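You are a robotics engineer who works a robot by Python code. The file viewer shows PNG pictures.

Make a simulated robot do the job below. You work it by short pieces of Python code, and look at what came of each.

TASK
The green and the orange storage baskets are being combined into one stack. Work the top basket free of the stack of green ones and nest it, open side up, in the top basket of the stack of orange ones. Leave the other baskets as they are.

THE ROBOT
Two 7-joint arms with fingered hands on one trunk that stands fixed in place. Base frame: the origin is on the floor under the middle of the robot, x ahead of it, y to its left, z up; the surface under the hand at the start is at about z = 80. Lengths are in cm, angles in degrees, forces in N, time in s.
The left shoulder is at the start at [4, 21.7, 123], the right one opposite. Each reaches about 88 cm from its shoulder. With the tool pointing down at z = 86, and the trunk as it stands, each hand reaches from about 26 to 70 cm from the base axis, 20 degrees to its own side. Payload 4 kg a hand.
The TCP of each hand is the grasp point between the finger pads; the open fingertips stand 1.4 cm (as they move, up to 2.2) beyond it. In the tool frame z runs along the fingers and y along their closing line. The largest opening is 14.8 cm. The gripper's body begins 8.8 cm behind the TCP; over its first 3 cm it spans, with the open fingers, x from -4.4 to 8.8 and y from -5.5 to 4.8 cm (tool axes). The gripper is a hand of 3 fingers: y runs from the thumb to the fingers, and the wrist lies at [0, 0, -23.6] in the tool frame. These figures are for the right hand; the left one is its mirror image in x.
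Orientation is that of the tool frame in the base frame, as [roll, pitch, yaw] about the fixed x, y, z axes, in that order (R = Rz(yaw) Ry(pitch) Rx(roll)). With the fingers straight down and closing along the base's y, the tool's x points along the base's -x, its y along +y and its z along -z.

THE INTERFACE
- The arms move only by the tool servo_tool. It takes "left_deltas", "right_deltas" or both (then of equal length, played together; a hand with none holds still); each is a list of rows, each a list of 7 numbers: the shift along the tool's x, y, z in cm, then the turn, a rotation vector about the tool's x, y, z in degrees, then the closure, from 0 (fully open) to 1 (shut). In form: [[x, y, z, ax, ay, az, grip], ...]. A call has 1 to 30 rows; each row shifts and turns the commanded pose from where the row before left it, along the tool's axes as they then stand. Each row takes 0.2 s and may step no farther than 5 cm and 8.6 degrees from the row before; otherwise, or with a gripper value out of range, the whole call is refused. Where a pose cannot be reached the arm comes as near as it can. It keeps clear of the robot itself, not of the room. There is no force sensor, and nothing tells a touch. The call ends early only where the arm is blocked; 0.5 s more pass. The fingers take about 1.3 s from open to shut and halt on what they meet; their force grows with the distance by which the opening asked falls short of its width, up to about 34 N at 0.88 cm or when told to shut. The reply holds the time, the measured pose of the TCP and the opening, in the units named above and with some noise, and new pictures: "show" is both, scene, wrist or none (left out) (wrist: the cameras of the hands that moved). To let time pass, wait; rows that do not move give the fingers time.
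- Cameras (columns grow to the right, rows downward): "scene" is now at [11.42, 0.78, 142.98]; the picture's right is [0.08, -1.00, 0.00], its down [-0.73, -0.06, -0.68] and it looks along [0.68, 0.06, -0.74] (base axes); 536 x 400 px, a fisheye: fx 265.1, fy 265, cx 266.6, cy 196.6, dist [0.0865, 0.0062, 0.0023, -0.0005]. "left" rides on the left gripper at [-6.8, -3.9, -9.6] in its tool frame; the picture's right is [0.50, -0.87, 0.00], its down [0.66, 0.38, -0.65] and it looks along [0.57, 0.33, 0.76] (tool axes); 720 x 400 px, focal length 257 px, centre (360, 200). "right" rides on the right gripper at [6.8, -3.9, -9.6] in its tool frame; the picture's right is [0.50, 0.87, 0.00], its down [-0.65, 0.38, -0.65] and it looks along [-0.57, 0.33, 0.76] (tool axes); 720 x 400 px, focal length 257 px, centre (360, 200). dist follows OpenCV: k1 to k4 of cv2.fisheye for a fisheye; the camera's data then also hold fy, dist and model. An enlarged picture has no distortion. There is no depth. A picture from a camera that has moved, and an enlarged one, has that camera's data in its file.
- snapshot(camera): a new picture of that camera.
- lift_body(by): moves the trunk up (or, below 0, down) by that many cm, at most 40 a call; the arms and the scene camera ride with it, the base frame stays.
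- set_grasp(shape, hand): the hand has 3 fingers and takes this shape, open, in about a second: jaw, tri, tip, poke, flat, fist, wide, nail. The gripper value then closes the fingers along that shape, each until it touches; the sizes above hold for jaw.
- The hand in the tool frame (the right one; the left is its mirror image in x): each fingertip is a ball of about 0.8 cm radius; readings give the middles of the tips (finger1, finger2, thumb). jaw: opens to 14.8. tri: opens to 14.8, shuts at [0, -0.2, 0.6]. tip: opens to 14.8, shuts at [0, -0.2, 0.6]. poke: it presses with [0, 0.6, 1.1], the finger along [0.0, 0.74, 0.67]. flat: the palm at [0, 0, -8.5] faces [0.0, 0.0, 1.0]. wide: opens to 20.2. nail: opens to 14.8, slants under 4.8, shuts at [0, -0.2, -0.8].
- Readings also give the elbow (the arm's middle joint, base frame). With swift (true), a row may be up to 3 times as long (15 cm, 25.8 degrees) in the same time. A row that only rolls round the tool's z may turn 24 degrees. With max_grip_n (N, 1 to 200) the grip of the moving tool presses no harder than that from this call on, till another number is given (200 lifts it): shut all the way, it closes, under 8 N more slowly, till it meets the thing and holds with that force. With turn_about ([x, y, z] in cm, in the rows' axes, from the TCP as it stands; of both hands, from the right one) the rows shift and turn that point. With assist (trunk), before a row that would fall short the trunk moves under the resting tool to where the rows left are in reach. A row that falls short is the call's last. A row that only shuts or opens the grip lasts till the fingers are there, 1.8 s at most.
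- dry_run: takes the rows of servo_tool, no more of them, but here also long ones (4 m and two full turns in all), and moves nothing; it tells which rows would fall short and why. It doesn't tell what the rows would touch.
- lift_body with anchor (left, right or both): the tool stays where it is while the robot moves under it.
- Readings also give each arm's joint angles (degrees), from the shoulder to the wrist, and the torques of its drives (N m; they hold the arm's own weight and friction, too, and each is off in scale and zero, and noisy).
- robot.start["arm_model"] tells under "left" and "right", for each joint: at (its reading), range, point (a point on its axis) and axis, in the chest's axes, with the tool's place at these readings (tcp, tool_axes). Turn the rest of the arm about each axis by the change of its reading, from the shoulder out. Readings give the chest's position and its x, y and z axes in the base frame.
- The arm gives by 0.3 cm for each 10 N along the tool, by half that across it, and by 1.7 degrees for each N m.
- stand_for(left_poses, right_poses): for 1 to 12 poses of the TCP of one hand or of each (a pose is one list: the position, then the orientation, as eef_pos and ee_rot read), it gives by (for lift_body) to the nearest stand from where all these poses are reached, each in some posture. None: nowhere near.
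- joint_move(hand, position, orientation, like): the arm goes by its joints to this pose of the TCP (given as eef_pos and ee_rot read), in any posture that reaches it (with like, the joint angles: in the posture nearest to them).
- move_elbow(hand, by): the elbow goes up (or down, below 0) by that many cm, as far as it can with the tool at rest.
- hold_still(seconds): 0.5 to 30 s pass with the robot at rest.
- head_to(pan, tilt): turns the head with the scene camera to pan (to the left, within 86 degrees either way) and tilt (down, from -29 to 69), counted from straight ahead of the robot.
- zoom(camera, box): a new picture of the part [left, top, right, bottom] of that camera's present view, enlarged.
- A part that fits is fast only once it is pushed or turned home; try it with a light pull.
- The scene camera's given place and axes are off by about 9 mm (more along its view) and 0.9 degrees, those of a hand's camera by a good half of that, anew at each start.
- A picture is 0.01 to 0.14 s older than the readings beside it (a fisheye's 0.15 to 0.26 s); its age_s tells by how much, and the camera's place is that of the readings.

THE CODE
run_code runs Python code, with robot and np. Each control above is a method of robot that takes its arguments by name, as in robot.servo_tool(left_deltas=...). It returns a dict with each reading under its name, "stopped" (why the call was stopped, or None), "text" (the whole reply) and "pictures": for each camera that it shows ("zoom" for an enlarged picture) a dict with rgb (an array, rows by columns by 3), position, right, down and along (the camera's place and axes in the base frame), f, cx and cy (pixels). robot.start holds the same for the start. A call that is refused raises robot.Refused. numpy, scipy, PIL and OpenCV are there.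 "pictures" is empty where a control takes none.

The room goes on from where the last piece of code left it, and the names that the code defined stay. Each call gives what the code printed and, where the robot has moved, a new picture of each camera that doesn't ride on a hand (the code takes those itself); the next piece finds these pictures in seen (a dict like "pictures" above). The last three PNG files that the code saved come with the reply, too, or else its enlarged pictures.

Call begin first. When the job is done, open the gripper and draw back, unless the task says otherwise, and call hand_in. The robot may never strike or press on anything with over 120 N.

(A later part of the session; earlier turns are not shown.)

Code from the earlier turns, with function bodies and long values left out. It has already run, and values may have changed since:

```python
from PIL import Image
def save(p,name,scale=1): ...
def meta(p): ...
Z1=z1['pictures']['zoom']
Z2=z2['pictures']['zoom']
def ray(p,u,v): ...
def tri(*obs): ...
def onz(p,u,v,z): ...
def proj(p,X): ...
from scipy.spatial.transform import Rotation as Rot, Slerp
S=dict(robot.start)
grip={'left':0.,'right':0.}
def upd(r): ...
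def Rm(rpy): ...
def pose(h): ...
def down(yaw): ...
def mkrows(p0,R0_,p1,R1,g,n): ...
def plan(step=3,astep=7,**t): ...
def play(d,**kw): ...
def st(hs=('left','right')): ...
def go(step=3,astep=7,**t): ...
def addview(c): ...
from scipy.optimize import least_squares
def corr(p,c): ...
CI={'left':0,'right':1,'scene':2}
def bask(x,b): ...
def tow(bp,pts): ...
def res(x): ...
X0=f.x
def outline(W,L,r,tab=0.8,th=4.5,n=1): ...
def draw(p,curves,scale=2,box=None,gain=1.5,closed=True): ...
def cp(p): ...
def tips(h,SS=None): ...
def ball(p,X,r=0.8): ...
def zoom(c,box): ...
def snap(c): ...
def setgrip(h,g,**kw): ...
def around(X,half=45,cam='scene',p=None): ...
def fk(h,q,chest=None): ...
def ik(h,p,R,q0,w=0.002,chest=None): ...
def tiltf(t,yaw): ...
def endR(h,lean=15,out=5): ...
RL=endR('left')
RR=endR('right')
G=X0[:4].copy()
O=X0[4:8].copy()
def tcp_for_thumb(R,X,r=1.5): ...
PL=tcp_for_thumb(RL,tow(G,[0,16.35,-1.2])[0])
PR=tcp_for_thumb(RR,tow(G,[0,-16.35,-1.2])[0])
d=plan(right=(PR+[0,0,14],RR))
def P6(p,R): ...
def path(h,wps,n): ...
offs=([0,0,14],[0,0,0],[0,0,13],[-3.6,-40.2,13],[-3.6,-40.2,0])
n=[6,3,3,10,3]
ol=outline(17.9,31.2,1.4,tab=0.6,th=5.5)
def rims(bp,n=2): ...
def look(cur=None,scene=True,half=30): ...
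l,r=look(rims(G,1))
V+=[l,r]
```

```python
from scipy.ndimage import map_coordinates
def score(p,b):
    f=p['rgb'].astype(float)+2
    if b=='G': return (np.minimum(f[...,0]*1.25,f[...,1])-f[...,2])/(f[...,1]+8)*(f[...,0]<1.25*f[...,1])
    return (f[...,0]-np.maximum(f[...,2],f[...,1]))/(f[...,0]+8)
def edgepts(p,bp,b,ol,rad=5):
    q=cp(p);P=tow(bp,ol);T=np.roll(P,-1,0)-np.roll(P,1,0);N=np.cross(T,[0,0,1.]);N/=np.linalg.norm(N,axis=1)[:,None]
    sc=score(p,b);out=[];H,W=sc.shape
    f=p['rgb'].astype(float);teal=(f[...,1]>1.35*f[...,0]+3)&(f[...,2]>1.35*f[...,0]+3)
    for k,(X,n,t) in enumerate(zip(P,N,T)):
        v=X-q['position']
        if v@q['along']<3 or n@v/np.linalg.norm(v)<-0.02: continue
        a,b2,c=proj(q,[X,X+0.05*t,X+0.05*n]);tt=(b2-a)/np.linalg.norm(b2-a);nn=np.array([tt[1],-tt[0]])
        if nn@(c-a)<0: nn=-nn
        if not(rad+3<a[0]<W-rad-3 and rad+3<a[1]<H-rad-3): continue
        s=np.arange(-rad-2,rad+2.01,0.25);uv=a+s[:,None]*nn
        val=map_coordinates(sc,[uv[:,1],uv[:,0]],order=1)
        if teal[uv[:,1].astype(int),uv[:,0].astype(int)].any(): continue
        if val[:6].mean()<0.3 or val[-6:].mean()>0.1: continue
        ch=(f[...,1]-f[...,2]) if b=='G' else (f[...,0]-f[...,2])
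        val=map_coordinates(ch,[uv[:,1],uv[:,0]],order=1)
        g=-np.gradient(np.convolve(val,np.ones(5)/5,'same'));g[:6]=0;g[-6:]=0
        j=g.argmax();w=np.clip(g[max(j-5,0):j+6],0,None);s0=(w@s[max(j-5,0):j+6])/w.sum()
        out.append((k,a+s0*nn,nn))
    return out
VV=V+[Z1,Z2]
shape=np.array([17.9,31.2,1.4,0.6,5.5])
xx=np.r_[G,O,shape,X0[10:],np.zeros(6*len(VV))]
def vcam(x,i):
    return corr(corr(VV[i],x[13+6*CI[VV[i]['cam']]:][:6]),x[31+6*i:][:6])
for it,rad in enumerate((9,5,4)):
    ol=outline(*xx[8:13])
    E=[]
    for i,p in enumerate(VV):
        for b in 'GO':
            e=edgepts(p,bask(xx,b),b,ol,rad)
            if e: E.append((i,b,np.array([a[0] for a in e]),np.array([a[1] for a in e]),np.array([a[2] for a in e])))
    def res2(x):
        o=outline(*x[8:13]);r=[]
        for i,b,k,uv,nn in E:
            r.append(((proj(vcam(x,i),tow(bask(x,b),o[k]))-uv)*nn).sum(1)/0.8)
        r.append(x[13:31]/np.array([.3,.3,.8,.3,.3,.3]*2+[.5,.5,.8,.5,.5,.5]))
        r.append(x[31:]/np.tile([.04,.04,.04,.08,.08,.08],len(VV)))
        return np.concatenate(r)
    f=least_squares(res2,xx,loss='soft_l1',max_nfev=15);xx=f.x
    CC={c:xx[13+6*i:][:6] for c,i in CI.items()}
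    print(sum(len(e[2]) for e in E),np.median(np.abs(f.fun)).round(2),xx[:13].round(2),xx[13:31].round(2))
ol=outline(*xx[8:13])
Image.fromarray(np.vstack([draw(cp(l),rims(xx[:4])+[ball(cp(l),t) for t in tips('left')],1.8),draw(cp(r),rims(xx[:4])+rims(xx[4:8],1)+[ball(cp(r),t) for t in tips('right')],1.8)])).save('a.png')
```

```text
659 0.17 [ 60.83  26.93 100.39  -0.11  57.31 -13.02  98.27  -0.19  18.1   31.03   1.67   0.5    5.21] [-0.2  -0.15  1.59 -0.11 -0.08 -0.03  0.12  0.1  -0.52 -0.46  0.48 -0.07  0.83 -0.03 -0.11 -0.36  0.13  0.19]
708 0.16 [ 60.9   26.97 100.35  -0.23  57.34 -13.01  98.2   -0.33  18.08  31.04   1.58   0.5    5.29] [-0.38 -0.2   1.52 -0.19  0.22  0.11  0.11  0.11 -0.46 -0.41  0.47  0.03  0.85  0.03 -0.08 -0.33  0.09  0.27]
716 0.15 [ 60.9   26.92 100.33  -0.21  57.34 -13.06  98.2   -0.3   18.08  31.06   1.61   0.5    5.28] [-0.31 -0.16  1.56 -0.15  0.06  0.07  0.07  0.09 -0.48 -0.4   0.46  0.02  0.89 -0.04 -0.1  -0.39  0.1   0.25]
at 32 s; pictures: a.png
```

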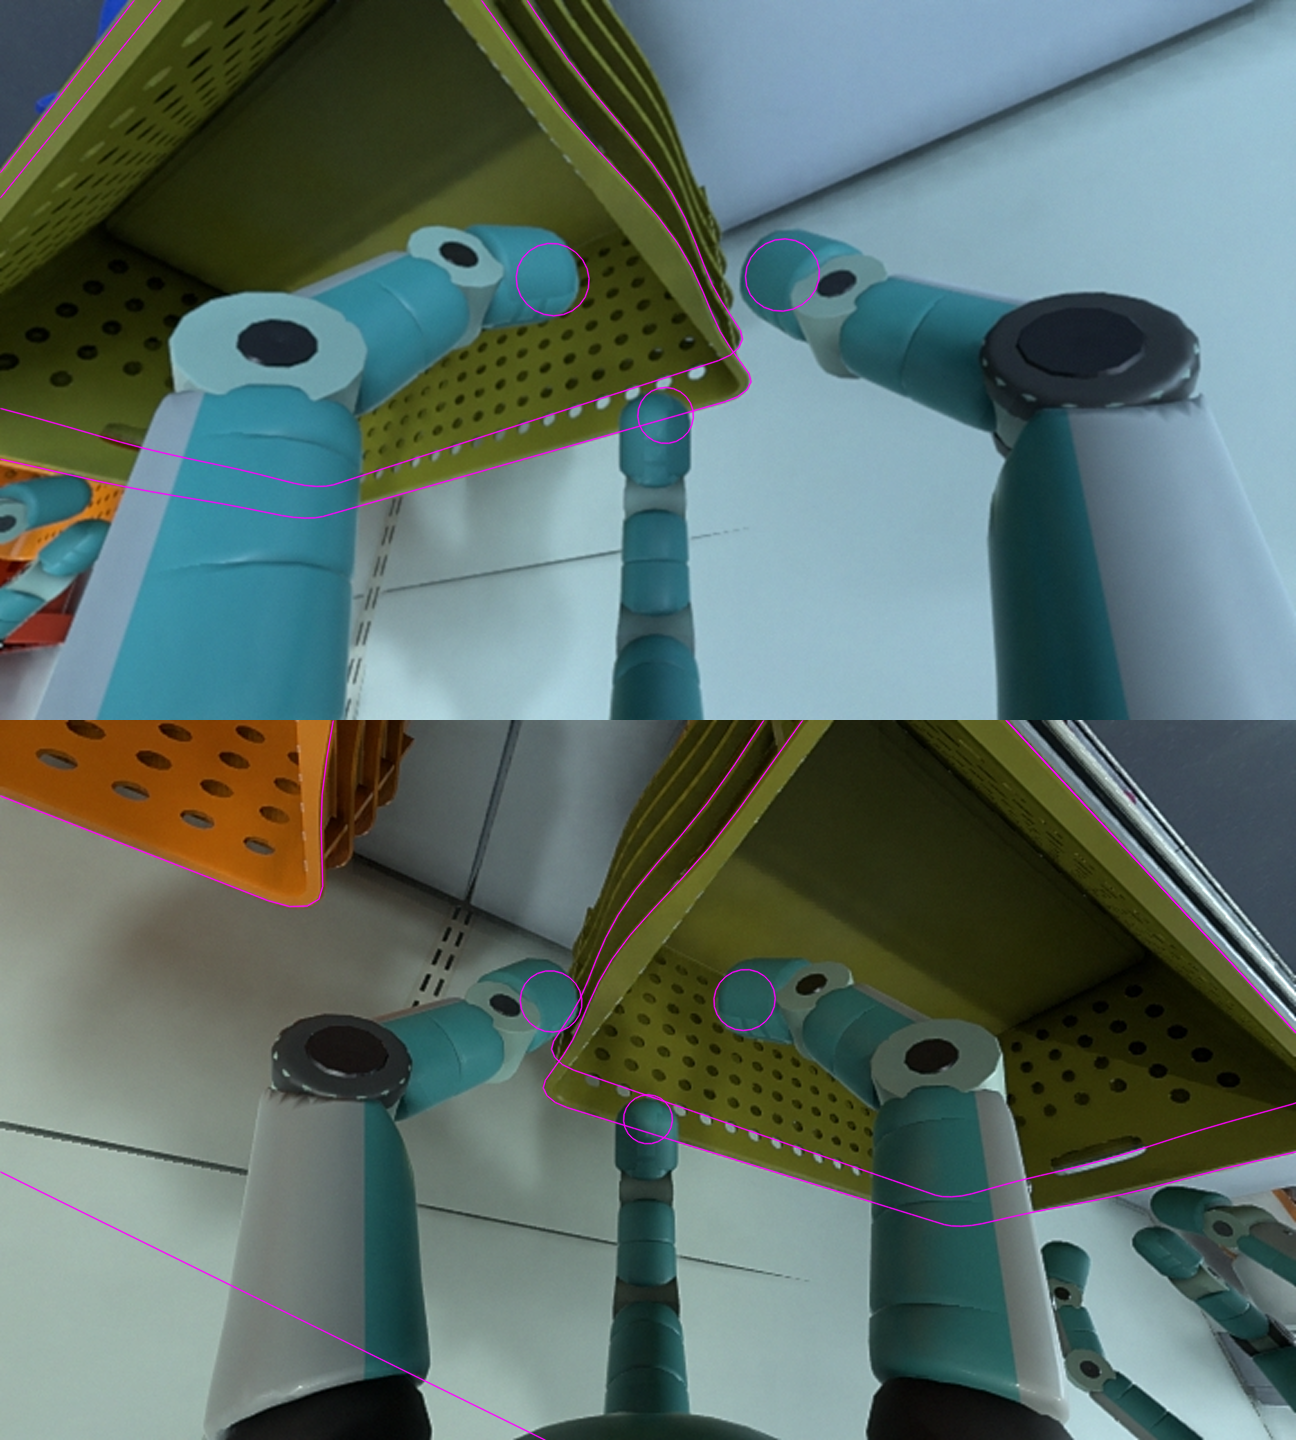

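```python
G=xx[:4].copy();O=xx[4:8].copy()
PL=tcp_for_thumb(RL,tow(G,[0,16.2,-1.25])[0]);PR=tcp_for_thumb(RR,tow(G,[0,-16.15,-1.25])[0]);print(PL,PR)
go(left=(PL+[0,0,3.5],RL),right=(PR+[0,0,3.5],RR),step=1)
go(left=(PL,RL),right=(PR,RR),step=0.7)
go(left=(PL,RL),right=(PR,RR),step=0.7)
print(tips('left').round(2),tips('right').round(2))
def wz(h,half=90,X=None):
    X=pose(h)[0] if X is None else X
    return around(X,half,cam=h)
def look2(cur=[],half=90,sh=26):
    a=wz('left',half);b=wz('right',half)
    Image.fromarray(np.hstack([draw(cp(a),cur,1),draw(cp(b),cur,1)])).save('a.png')
    sc=snap('scene')
    zl=around(pose('left')[0]-[0,0,2],sh,p=sc);zr=around(pose('right')[0]-[0,0,2],sh,p=sc)
    Image.fromarray(np.hstack([draw(cp(zl),cur,1.35),draw(cp(zr),cur,1.35)])).save('b.png')
look2()
```

```text
[60.82846795 41.6639379  99.69676046] [60.70744548 12.21856239 99.69676046]
left [60.82, 41.35, 103.26] [175.1, -15.3, 1.2] gap 4.52 q [86.2, 55.3, -76.5, 76.9, -126.8, 100.3, 80.6] elb [27.17, 50.15, 122.35]
right [60.62, 12.17, 103.31] [174.7, 15.2, 178.8] gap 4.32 q [95.5, -7.0, -93.0, 58.7, -123.8, 94.0, 129.2] elb [39.79, -14.35, 125.81]
left [60.89, 41.75, 99.76] [175.0, -14.8, 1.4] gap 4.52 q [81.9, 55.0, -75.9, 75.7, -126.3, 96.2, 81.3] elb [27.26, 49.79, 119.96]
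right [60.84, 12.19, 99.62] [174.7, 15.0, 178.3] gap 4.32 q [91.9, -7.5, -94.1, 58.1, -125.4, 91.2, 131.1] elb [39.62, -13.91, 123.63]
left [60.92, 41.73, 99.68] [175.0, -14.8, 1.4] gap 4.52 q [81.8, 55.0, -75.8, 75.9, -126.4, 96.1, 81.6] elb [27.26, 49.79, 119.96]
right [60.76, 12.41, 99.68] [174.8, 15.0, 178.8] gap 4.32 q [92.1, -7.3, -94.0, 58.5, -125.3, 91.4, 130.8] elb [39.81, -13.8, 123.82]
[[58.55 40.13 98.58]
 [63.57 40.28 99.89]
 [61.   44.63 98.75]] [[58.44 14.01 98.5 ]
 [63.36 13.92 99.89]
 [60.92  9.55 98.83]]
at 35 s; pictures: scene, a.png, b.png
```

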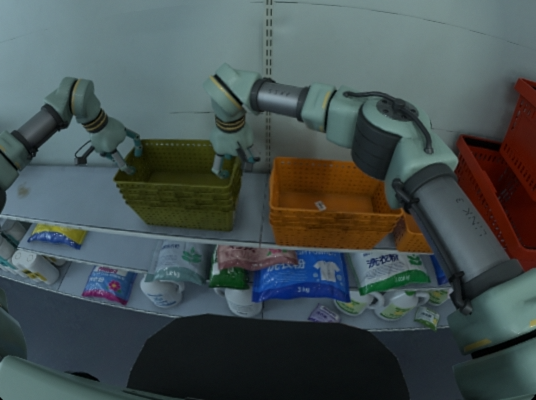

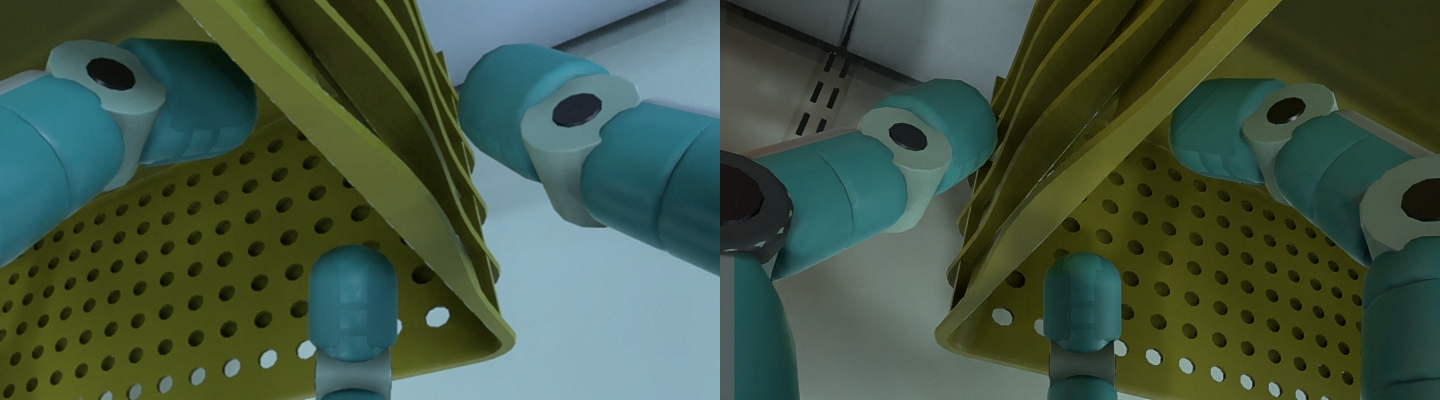

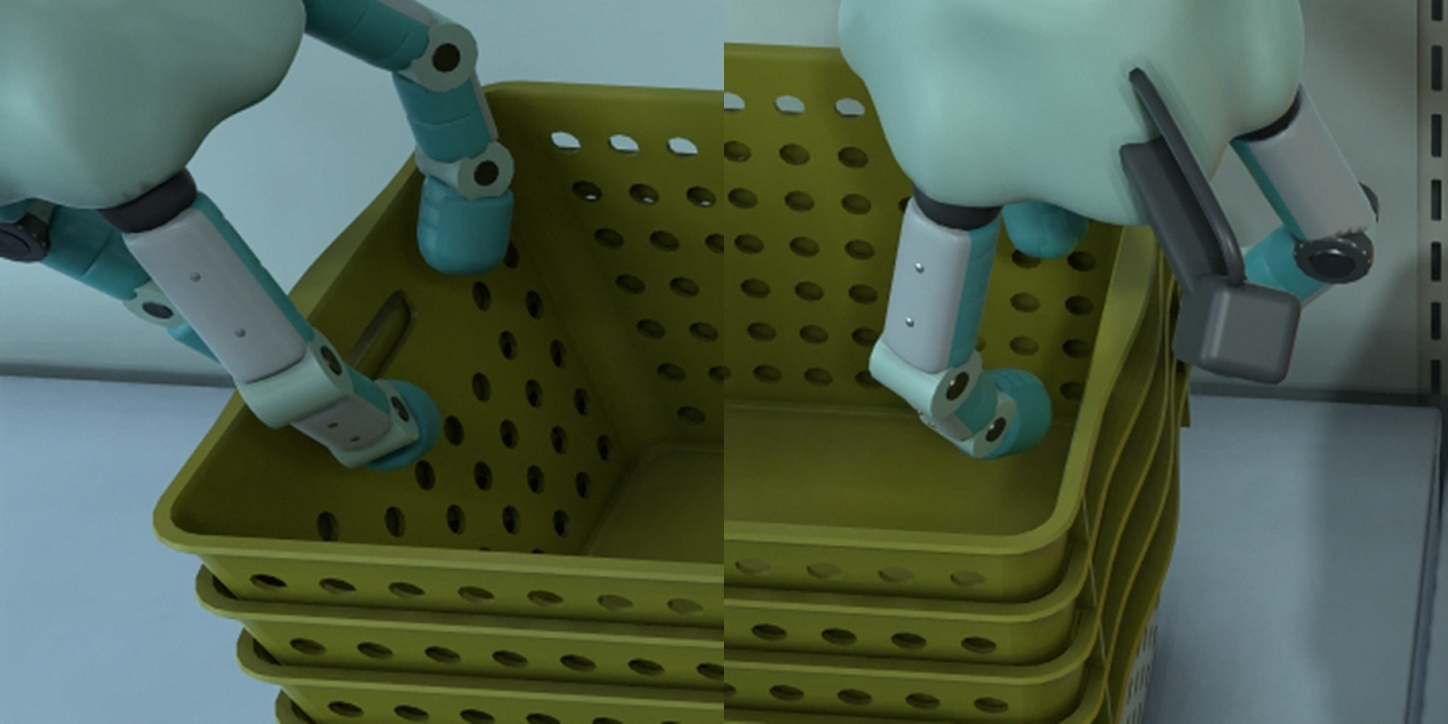

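```python
def both(g,**kw):
    grip['left']=grip['right']=g
    r=upd(robot.servo_tool(left_deltas=[[0,0,0,0,0,0,g]],right_deltas=[[0,0,0,0,0,0,g]],**kw))
    for h in grip: print(h,S[h+'_finger_gap'],S[h+'_fingertips'],tips(h).round(2).tolist(),S[h+'_joint torques'])
    return r
both(0.8,max_grip_n=6)
both(1.0,max_grip_n=6)
upd(robot.hold_still(seconds=0.6))
for h in grip: print(h,S[h+'_finger_gap'],S[h+'_fingertips'],tips(h).round(2).tolist())
look2(half=60)
```

```text
left 2.89 [[-1.93, 1.07, 0.64], [2.04, 1.1, 0.56], [0.03, -2.31, 0.57]] [[59.18, 40.58, 98.67], [63.0, 40.65, 99.76], [61.05, 44.0, 98.95]] [16.17, 1.48, 6.24, 0.16, -0.11, -0.33, -0.04]
right 2.96 [[1.8, 1.07, 0.46], [-1.82, 1.03, 0.48], [-0.04, -2.11, 0.51]] [[59.15, 13.55, 98.87], [62.65, 13.44, 99.78], [60.95, 10.35, 99.02]] [20.09, 0.55, 5.37, 0.24, -0.39, -0.32, 0.01]
left 0.79 [[-0.62, 0.42, 0.53], [0.57, 0.27, 0.64], [-0.02, -1.44, 0.48]] [[60.33, 41.13, 98.99], [61.51, 41.29, 99.17], [60.91, 43.0, 99.02]] [16.25, 1.69, 6.34, -0.26, -0.35, -0.46, -0.02]
right 0.71 [[0.57, 0.38, 0.6], [-0.68, 0.33, 0.56], [-0.03, -1.52, 0.5]] [[60.19, 12.83, 99.03], [61.39, 12.75, 99.39], [60.75, 10.92, 99.11]] [20.21, 1.75, 5.23, 0.19, -0.61, -0.28, 0.09]
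left 0.67 [[-0.62, 0.42, 0.53], [0.57, 0.27, 0.64], [-0.01, -1.39, 0.63]] [[60.33, 41.13, 99.01], [61.51, 41.29, 99.19], [60.96, 42.93, 98.9]]
right 0.77 [[0.57, 0.38, 0.6], [-0.67, 0.37, 0.47], [-0.03, -1.52, 0.5]] [[60.19, 12.81, 99.03], [61.36, 12.77, 99.47], [60.75, 10.9, 99.11]]
at 39 s; pictures: scene, a.png, b.png
```

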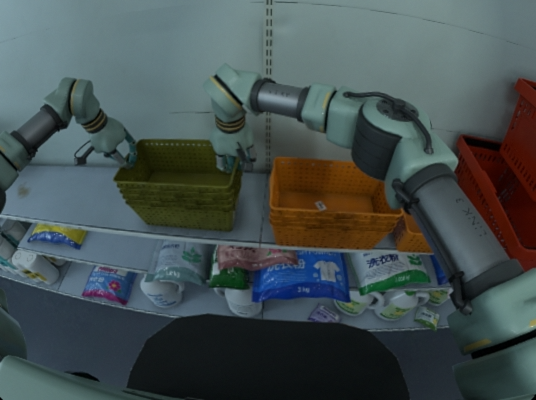

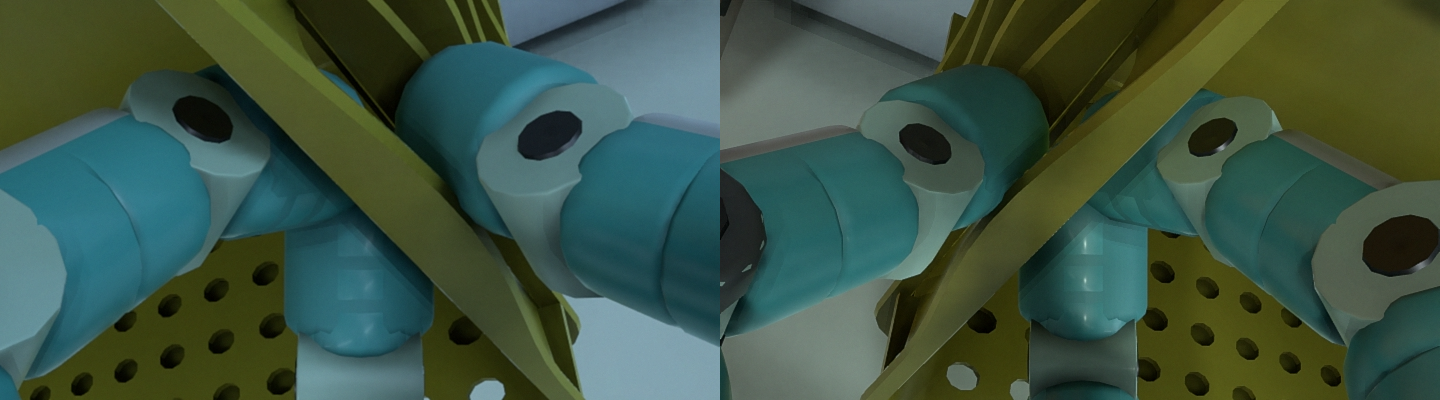

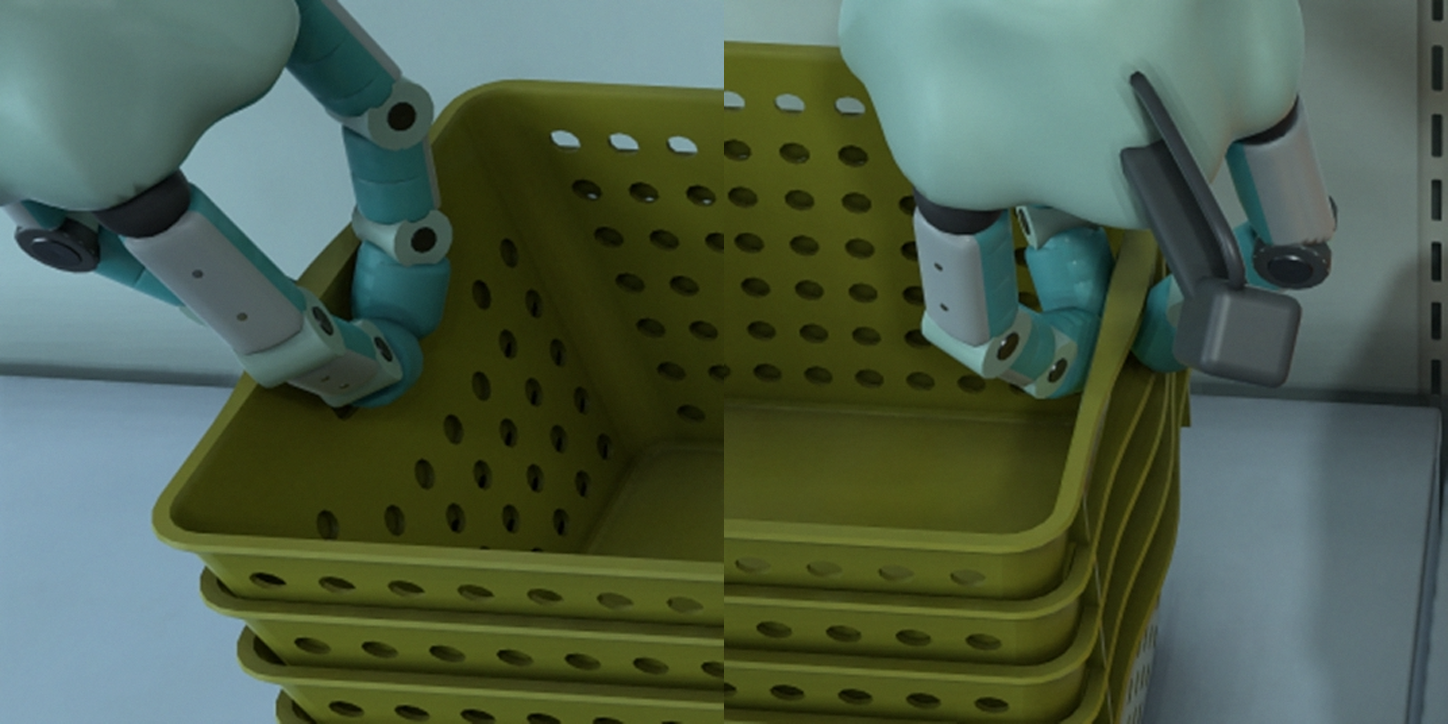

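```python
def rel(left=None,right=None,n=4,**kw):
    d={}
    for h,v in(('left',left),('right',right)):
        if v is None: continue
        R=pose(h)[1]
        d[h+'_deltas']=[[*map(float,R.inv().apply(np.array(v,float)/n)),0,0,0,grip[h]]]*n
    r=play(d,**kw)
    for h in grip: print(h,S[h+'_eef_pos'],S[h+'_ee_rot'],S[h+'_finger_gap'],S[h+'_fingertips'],S[h+'_joint torques'][:4])
    return r
GB=[100,115,260,250]
g0=zoom('scene',GB)
rel([0,0,0.25],[0,0,0.25],2)
both(1.0,max_grip_n=15)
rel([0,0,1.0],[0,0,1.0],5)
g1=zoom('scene',GB)
look2(half=60)
Image.fromarray(np.hstack([draw(g0,[],1.35),draw(g1,[],1.35)])).save('c.png')
```

```text
left [60.75, 41.64, 99.78] [174.2, -14.8, 1.1] 0.6 [[-0.62, 0.42, 0.53], [0.57, 0.27, 0.64], [-0.01, -1.27, 0.49]] [16.17, 3.16, 6.38, -0.17]
right [60.72, 12.44, 99.86] [174.6, 14.9, 178.7] 0.74 [[0.57, 0.38, 0.6], [-0.67, 0.37, 0.47], [0.07, -1.49, 0.54]] [20.85, 1.59, 4.95, -0.49]
left 0.73 [[-0.49, 0.29, 0.53], [0.53, 0.31, 0.5], [-0.02, -1.16, 0.41]] [[60.38, 41.26, 99.16], [61.36, 41.26, 99.46], [60.81, 42.72, 99.26]] [16.09, 3.43, 6.34, -0.67, -0.67, -0.51, -0.11]
right 0.65 [[0.41, 0.29, 0.45], [-0.63, 0.31, 0.41], [0.02, -1.34, 0.44]] [[60.43, 12.81, 99.35], [61.42, 12.8, 99.66], [60.81, 11.18, 99.31]] [20.26, 2.4, 5.05, -0.26, -0.7, -0.05, 0.01]
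left [60.73, 41.65, 100.81] [174.1, -14.8, 1.1] 0.75 [[-0.49, 0.29, 0.53], [0.53, 0.31, 0.5], [-0.02, -1.16, 0.41]] [17.15, 3.47, 6.0, -0.31]
right [60.72, 12.41, 100.89] [174.4, 14.9, 178.7] 0.64 [[0.41, 0.29, 0.45], [-0.63, 0.31, 0.41], [0.02, -1.34, 0.44]] [20.9, 3.04, 4.52, -0.26]
at 42 s; pictures: scene, a.png, b.png, c.png
```

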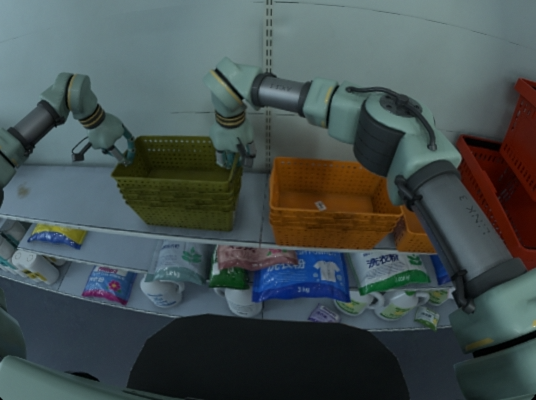

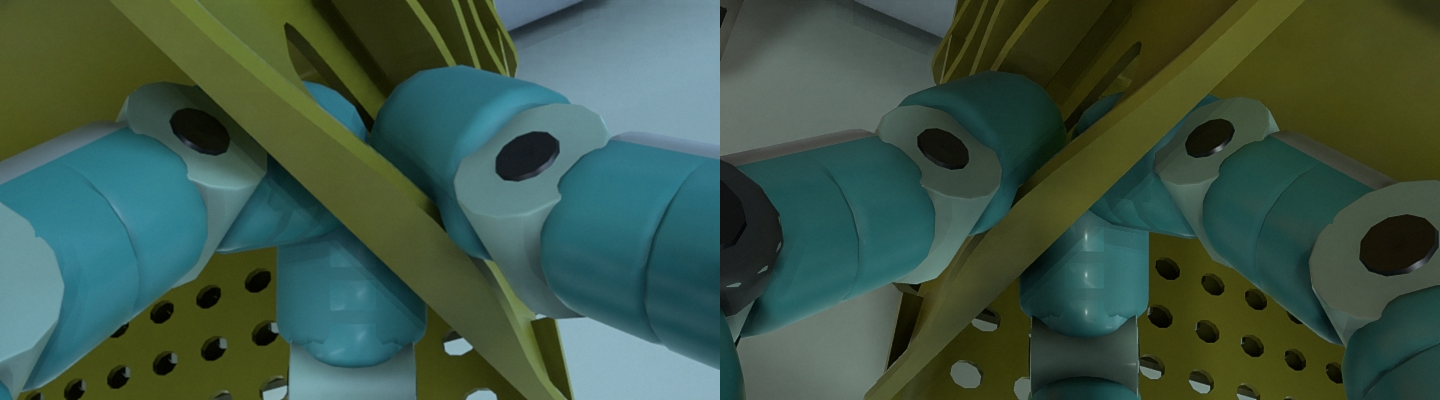

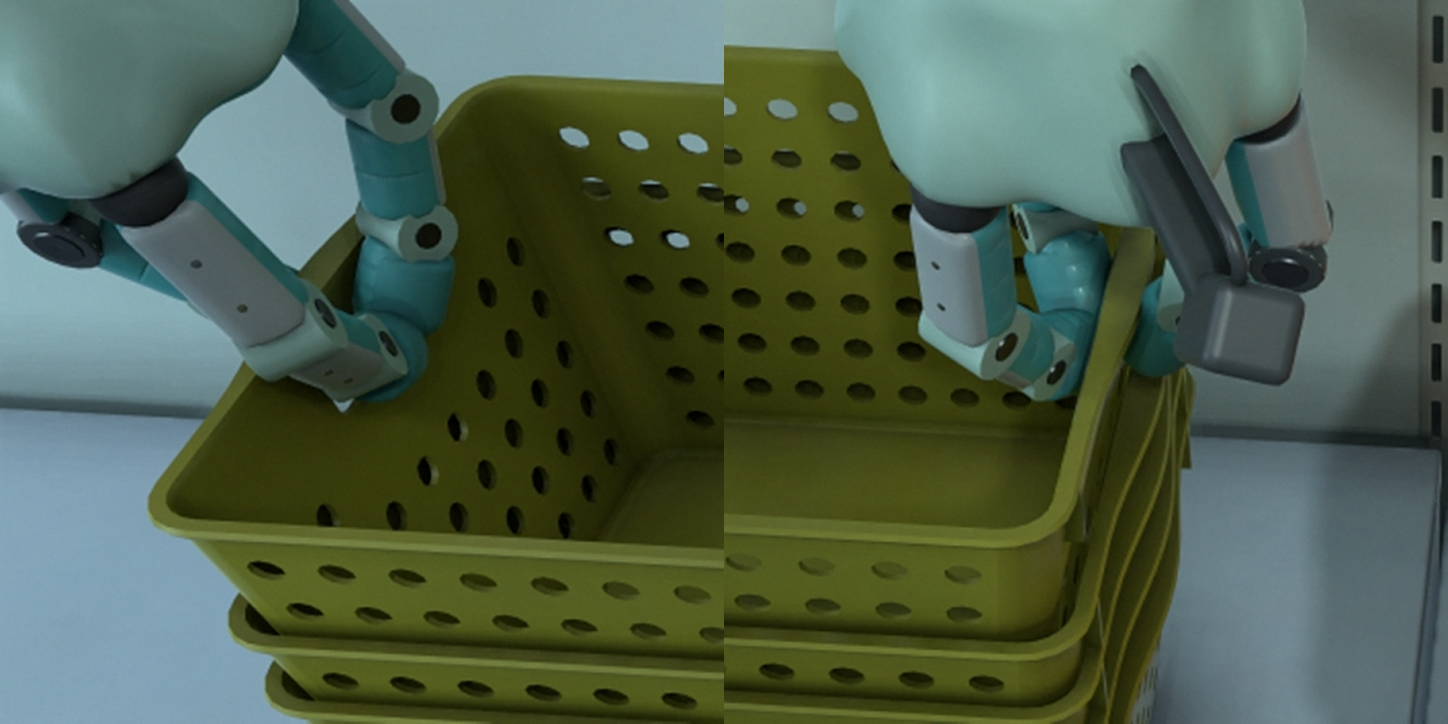

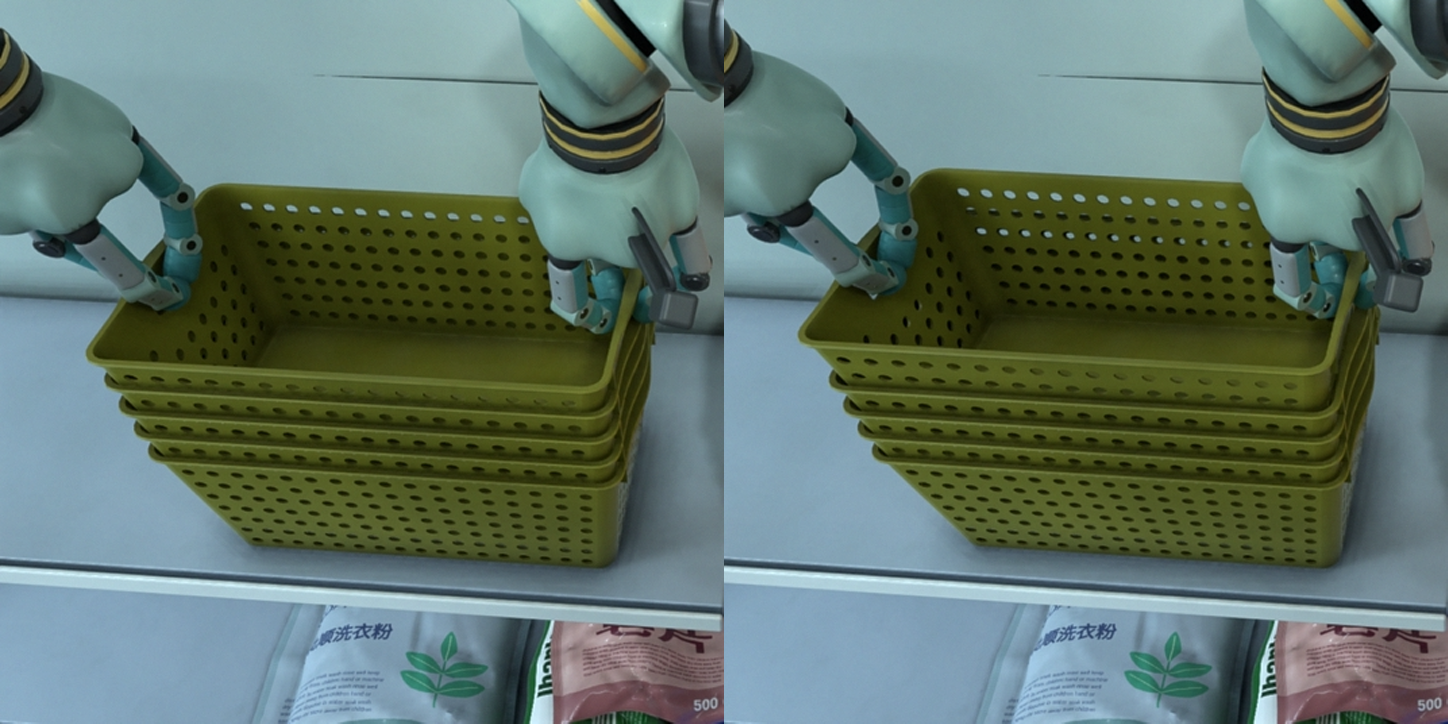

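```python
rel([0,0,4.0],[0,0,4.0],10)
g2=zoom('scene',GB)
look2(half=60)
Image.fromarray(np.hstack([draw(g1,[],1.35),draw(g2,[],1.35)])).save('c.png')
```

```text
left [60.85, 41.59, 104.78] [174.1, -14.8, 1.1] 0.75 [[-0.49, 0.29, 0.53], [0.63, 0.27, 0.5], [-0.02, -1.16, 0.41]] [17.29, 0.85, 5.96, -0.3]
right [60.75, 12.43, 104.91] [174.4, 15.0, 178.7] 0.64 [[0.41, 0.29, 0.45], [-0.63, 0.31, 0.41], [0.02, -1.34, 0.44]] [21.1, 1.51, 5.27, -0.52]
at 45 s; pictures: scene, a.png, b.png, c.png
```

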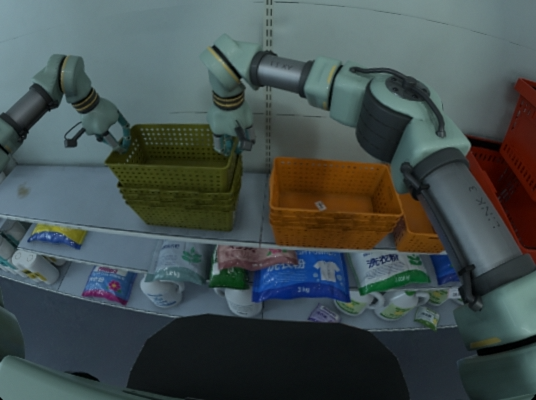

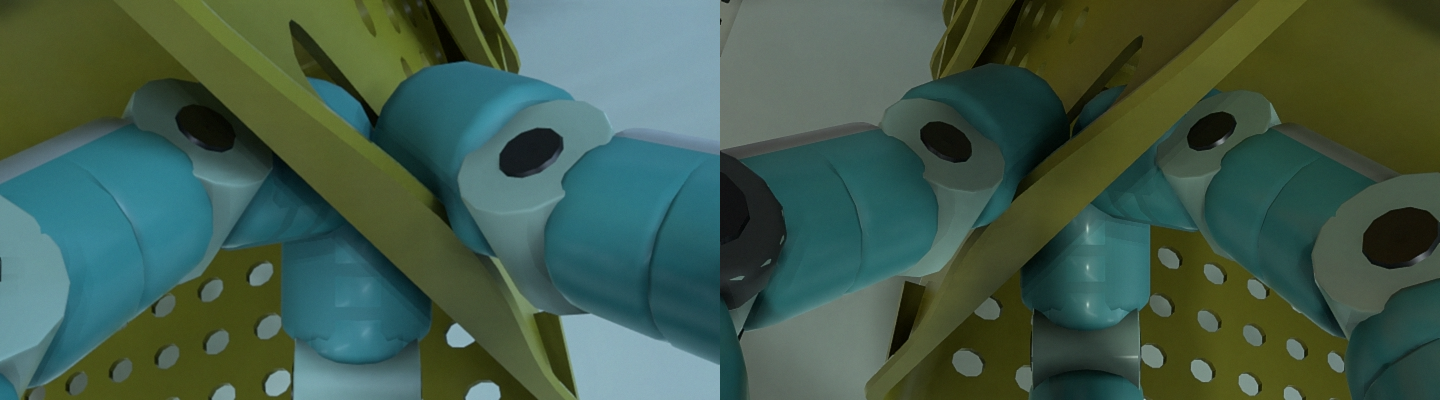

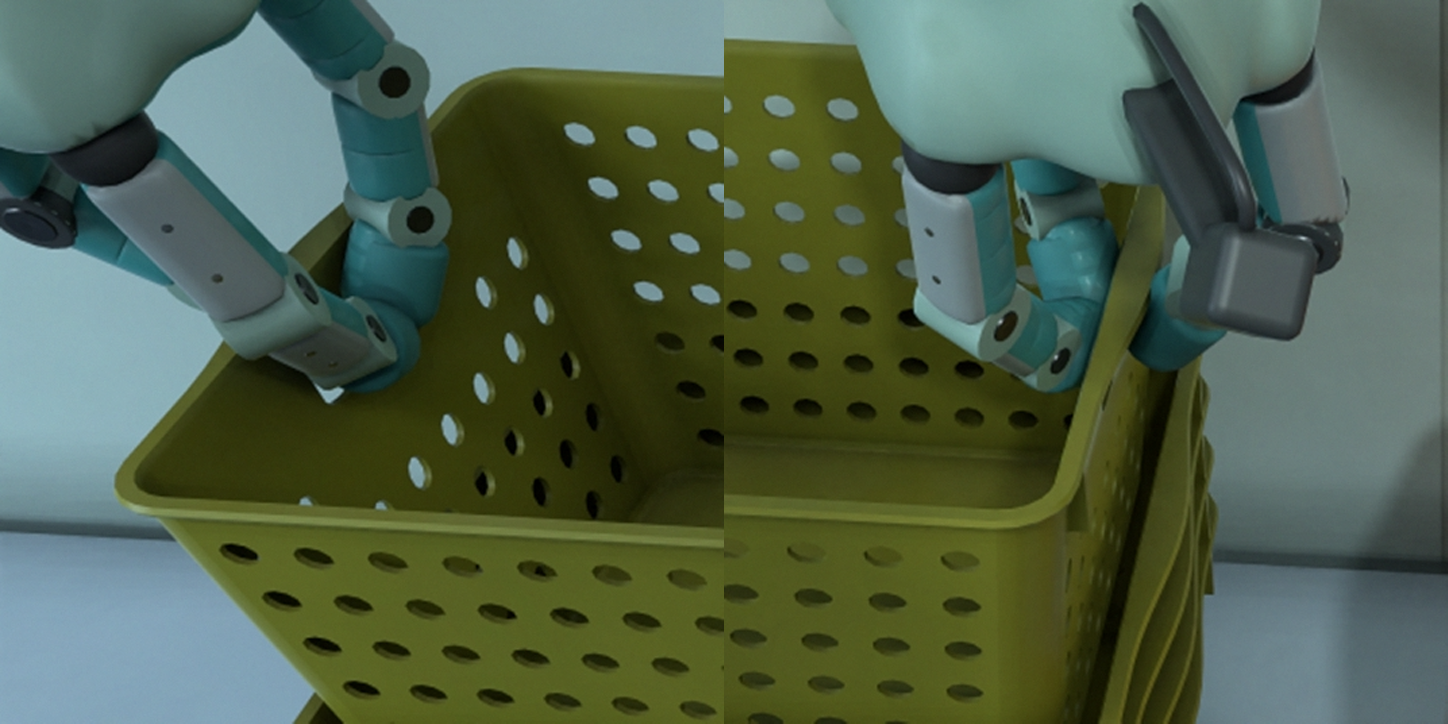

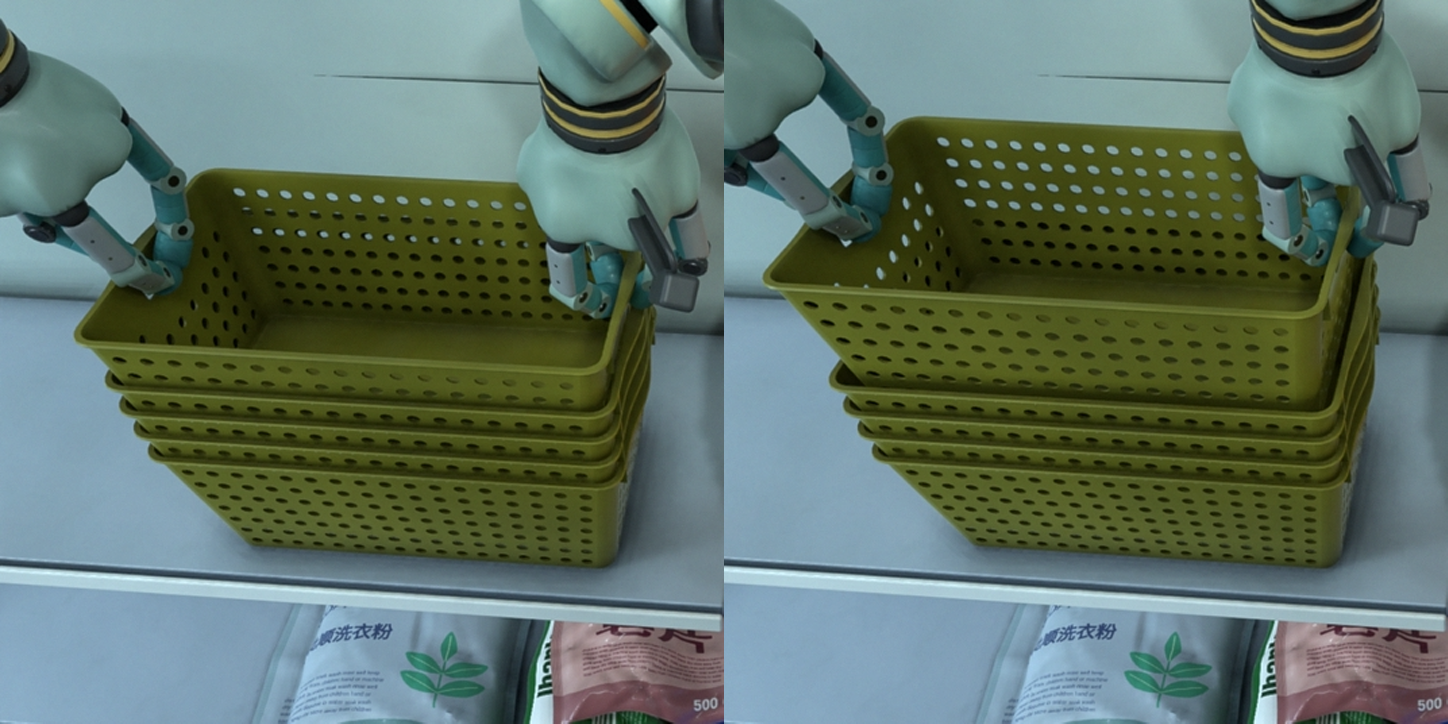

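```python
def relrows(h,v,n):
    R=pose(h)[1];return [[*map(float,R.inv().apply(np.array(v,float)/n)),0,0,0,grip[h]]]*n
print(robot.dry_run(left_deltas=relrows('left',[0,0,8.5],5)+relrows('left',[-3.6,-40,0],10)+relrows('left',[0,0,-13],5),right_deltas=relrows('right',[0,0,8.5],5)+relrows('right',[-3.6,-40,0],10)+relrows('right',[0,0,-13],5))['text'])
s0=dict(robot.start['pictures']['scene']);s0['cam']='scene';s0=cp(s0)
print('red near bottom',onz(s0,474,280,80),'red far rim',[onz(s0,460,137,z) for z in(100,105)],'upper red',[onz(s0,517,80,z) for z in(115,125)])
q,e=ik('right',PR+[-3.6,-40,0],RR,np.array(S['right_joint angles']));print(q.round(0),np.round(fk('right',q)[2],1))
rel([0,0,8.5],[0,0,8.5],14)
g3=zoom('scene',[85,80,275,250])
Image.fromarray(draw(g3,[],1.8)).save('c.png')
l=snap('left');r=snap('right')
Image.fromarray(np.vstack([draw(cp(l),[],1.5),draw(cp(r),[],1.5)])).save('a.png')
```

```text
every row is in reach
left fingertips at the last pose, as now bent (base frame): [[57.0, 1.3, 99.3], [58.1, 1.4, 99.6], [57.5, 2.8, 99.4]]
right fingertips at the last pose, as now bent (base frame): [[56.8, -27.4, 100.1], [57.8, -27.4, 100.3], [57.2, -29.0, 100.1]]
red near bottom [ 40.6  -57.92  80.  ] red far rim [array([ 82.37, -59.77, 100.  ]), array([ 74.14, -52.84, 105.  ])] upper red [array([ 112.48, -100.12,  115.  ]), array([ 76.5, -64.5, 125. ])]
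[  93.   51.  -96.   97. -121.   86.  113.] [[  4.1 -14.3 122.9]
 [  4.1 -21.3 122.9]
 [ 11.1 -29.8 123.3]
 [ 29.6 -47.6 124. ]
 [ 37.9 -43.3 123.5]
 [ 51.  -29.8 122.4]
 [ 52.4 -29.3 117.1]]
left [60.89, 41.46, 113.32] [174.6, -14.9, 1.2] 0.75 [[-0.42, 0.16, 0.47], [0.63, 0.27, 0.5], [-0.02, -1.16, 0.41]] [17.3, -2.08, 5.82, 0.23]
right [60.82, 12.42, 113.44] [174.7, 14.9, 178.8] 0.64 [[0.44, 0.19, 0.4], [-0.54, 0.15, 0.55], [0.02, -1.34, 0.44]] [20.5, 2.14, 5.03, -0.84]
at 48 s; pictures: scene, c.png, a.png
```

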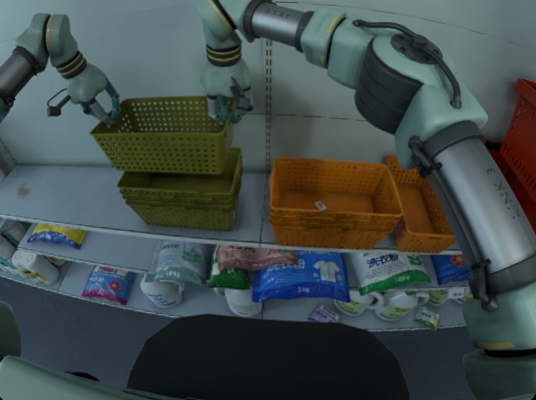

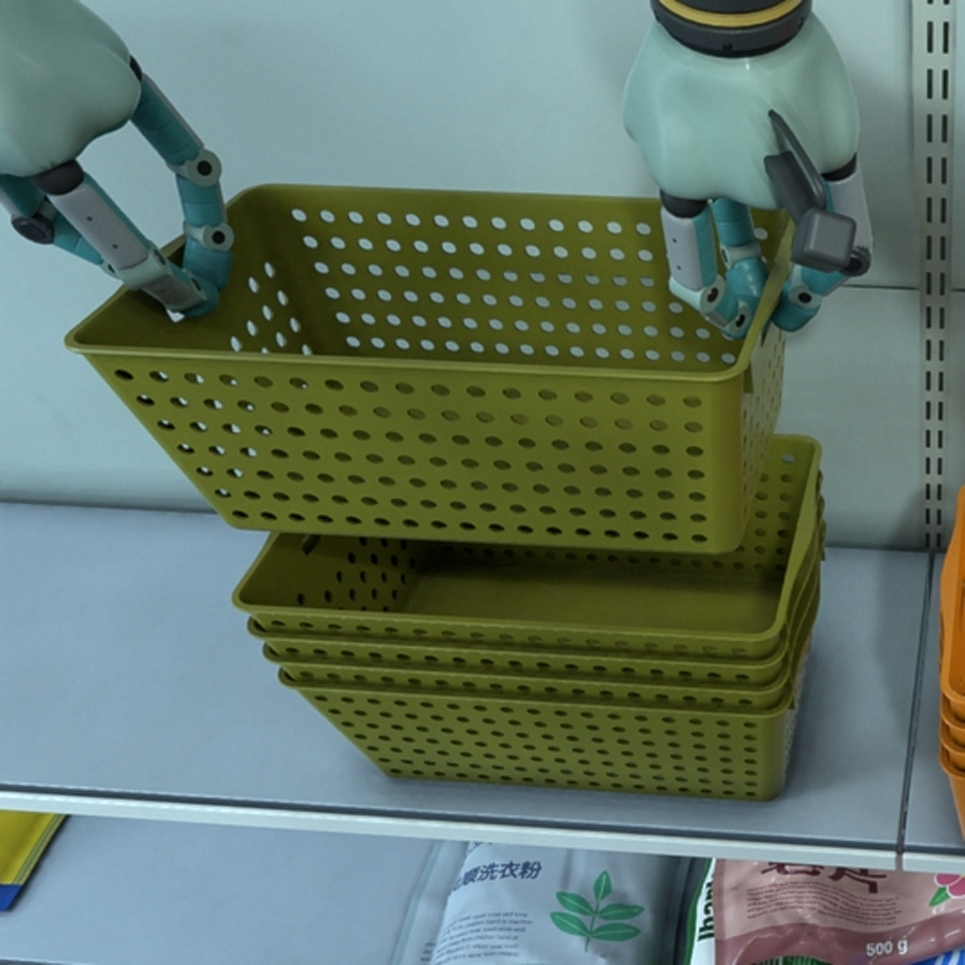

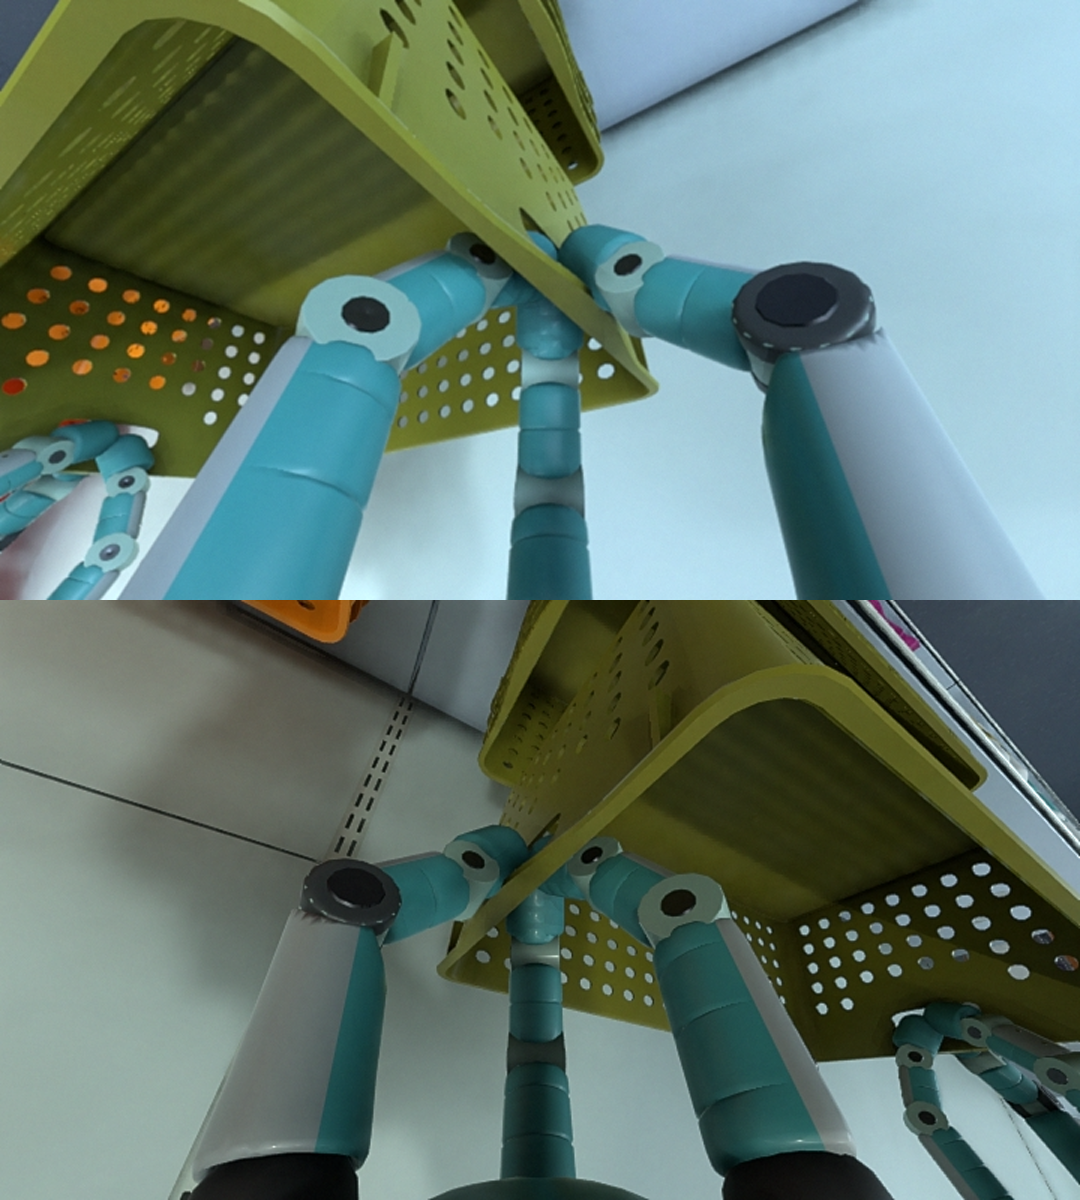

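```python
def tow(bp,pts):
    pts=np.atleast_2d(pts)
    R=Rot.from_euler('z',bp[3],degrees=True) if len(bp)==4 else Rot.from_euler('zyx',bp[3:6],degrees=True)
    return R.apply(pts)+bp[:3]
def fitpose(views,bp,b='G',rads=(14,8,4),extra=[]):
    bp=np.array(bp,float)
    for rad in rads:
        E=[]
        for p in views:
            e=edgepts(p,bp,b,ol,rad)
            if e: E.append((cp(p),np.array([a[0] for a in e]),np.array([a[1] for a in e]),np.array([a[2] for a in e])))
        def rs(x):
            r=[((proj(q,tow(x,ol[k]))-uv)*nn).sum(1) for q,k,uv,nn in E]
            r+=[2*(proj(cp(p),tow(x,X))[0]-uv) for p,X,uv in extra]
            return np.concatenate(r+[(x-bp)*0.1])
        f=least_squares(rs,bp,loss='soft_l1');bp=f.x
    print([len(e[1]) for e in E],np.median(np.abs(f.fun)).round(2),bp.round(2));return bp
ax,ay=shape_ax=xx[8]/2-0.293*xx[10],xx[9]/2-0.293*xx[10]
ex=[(g3,[-ax,ay,0],np.array([68,345])/1.8),(g3,[-ax,-ay,0],np.array([740,371])/1.8),(g3,[ax,ay,0],np.array([252,186])/1.8)]
f=least_squares(lambda x:np.r_[np.concatenate([proj(cp(p),tow(x,X))[0]-uv for p,X,uv in ex]),(x[:3]-[60.9,26.9,114.2])*5],[60.9,26.9,114.2,0,0,0]);print(f.x.round(2))
B=fitpose([l,r,g3],f.x,extra=ex)
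Image.fromarray(np.vstack([draw(cp(l),[tow(B,ol)],1.5),draw(cp(r),[tow(B,ol)],1.5)])).save('a.png')
Image.fromarray(draw(cp(g3),[tow(B,ol),tow(G-[0,0,2.1,0],ol)],1.8)).save('c.png')
```

```text
[ 61.09  26.72 114.2    1.09   2.98   0.21]
[17, 18, 33] 0.45 [ 61.01  26.69 114.23   1.03   3.23   0.38]
at 48 s; pictures: a.png, c.png
```

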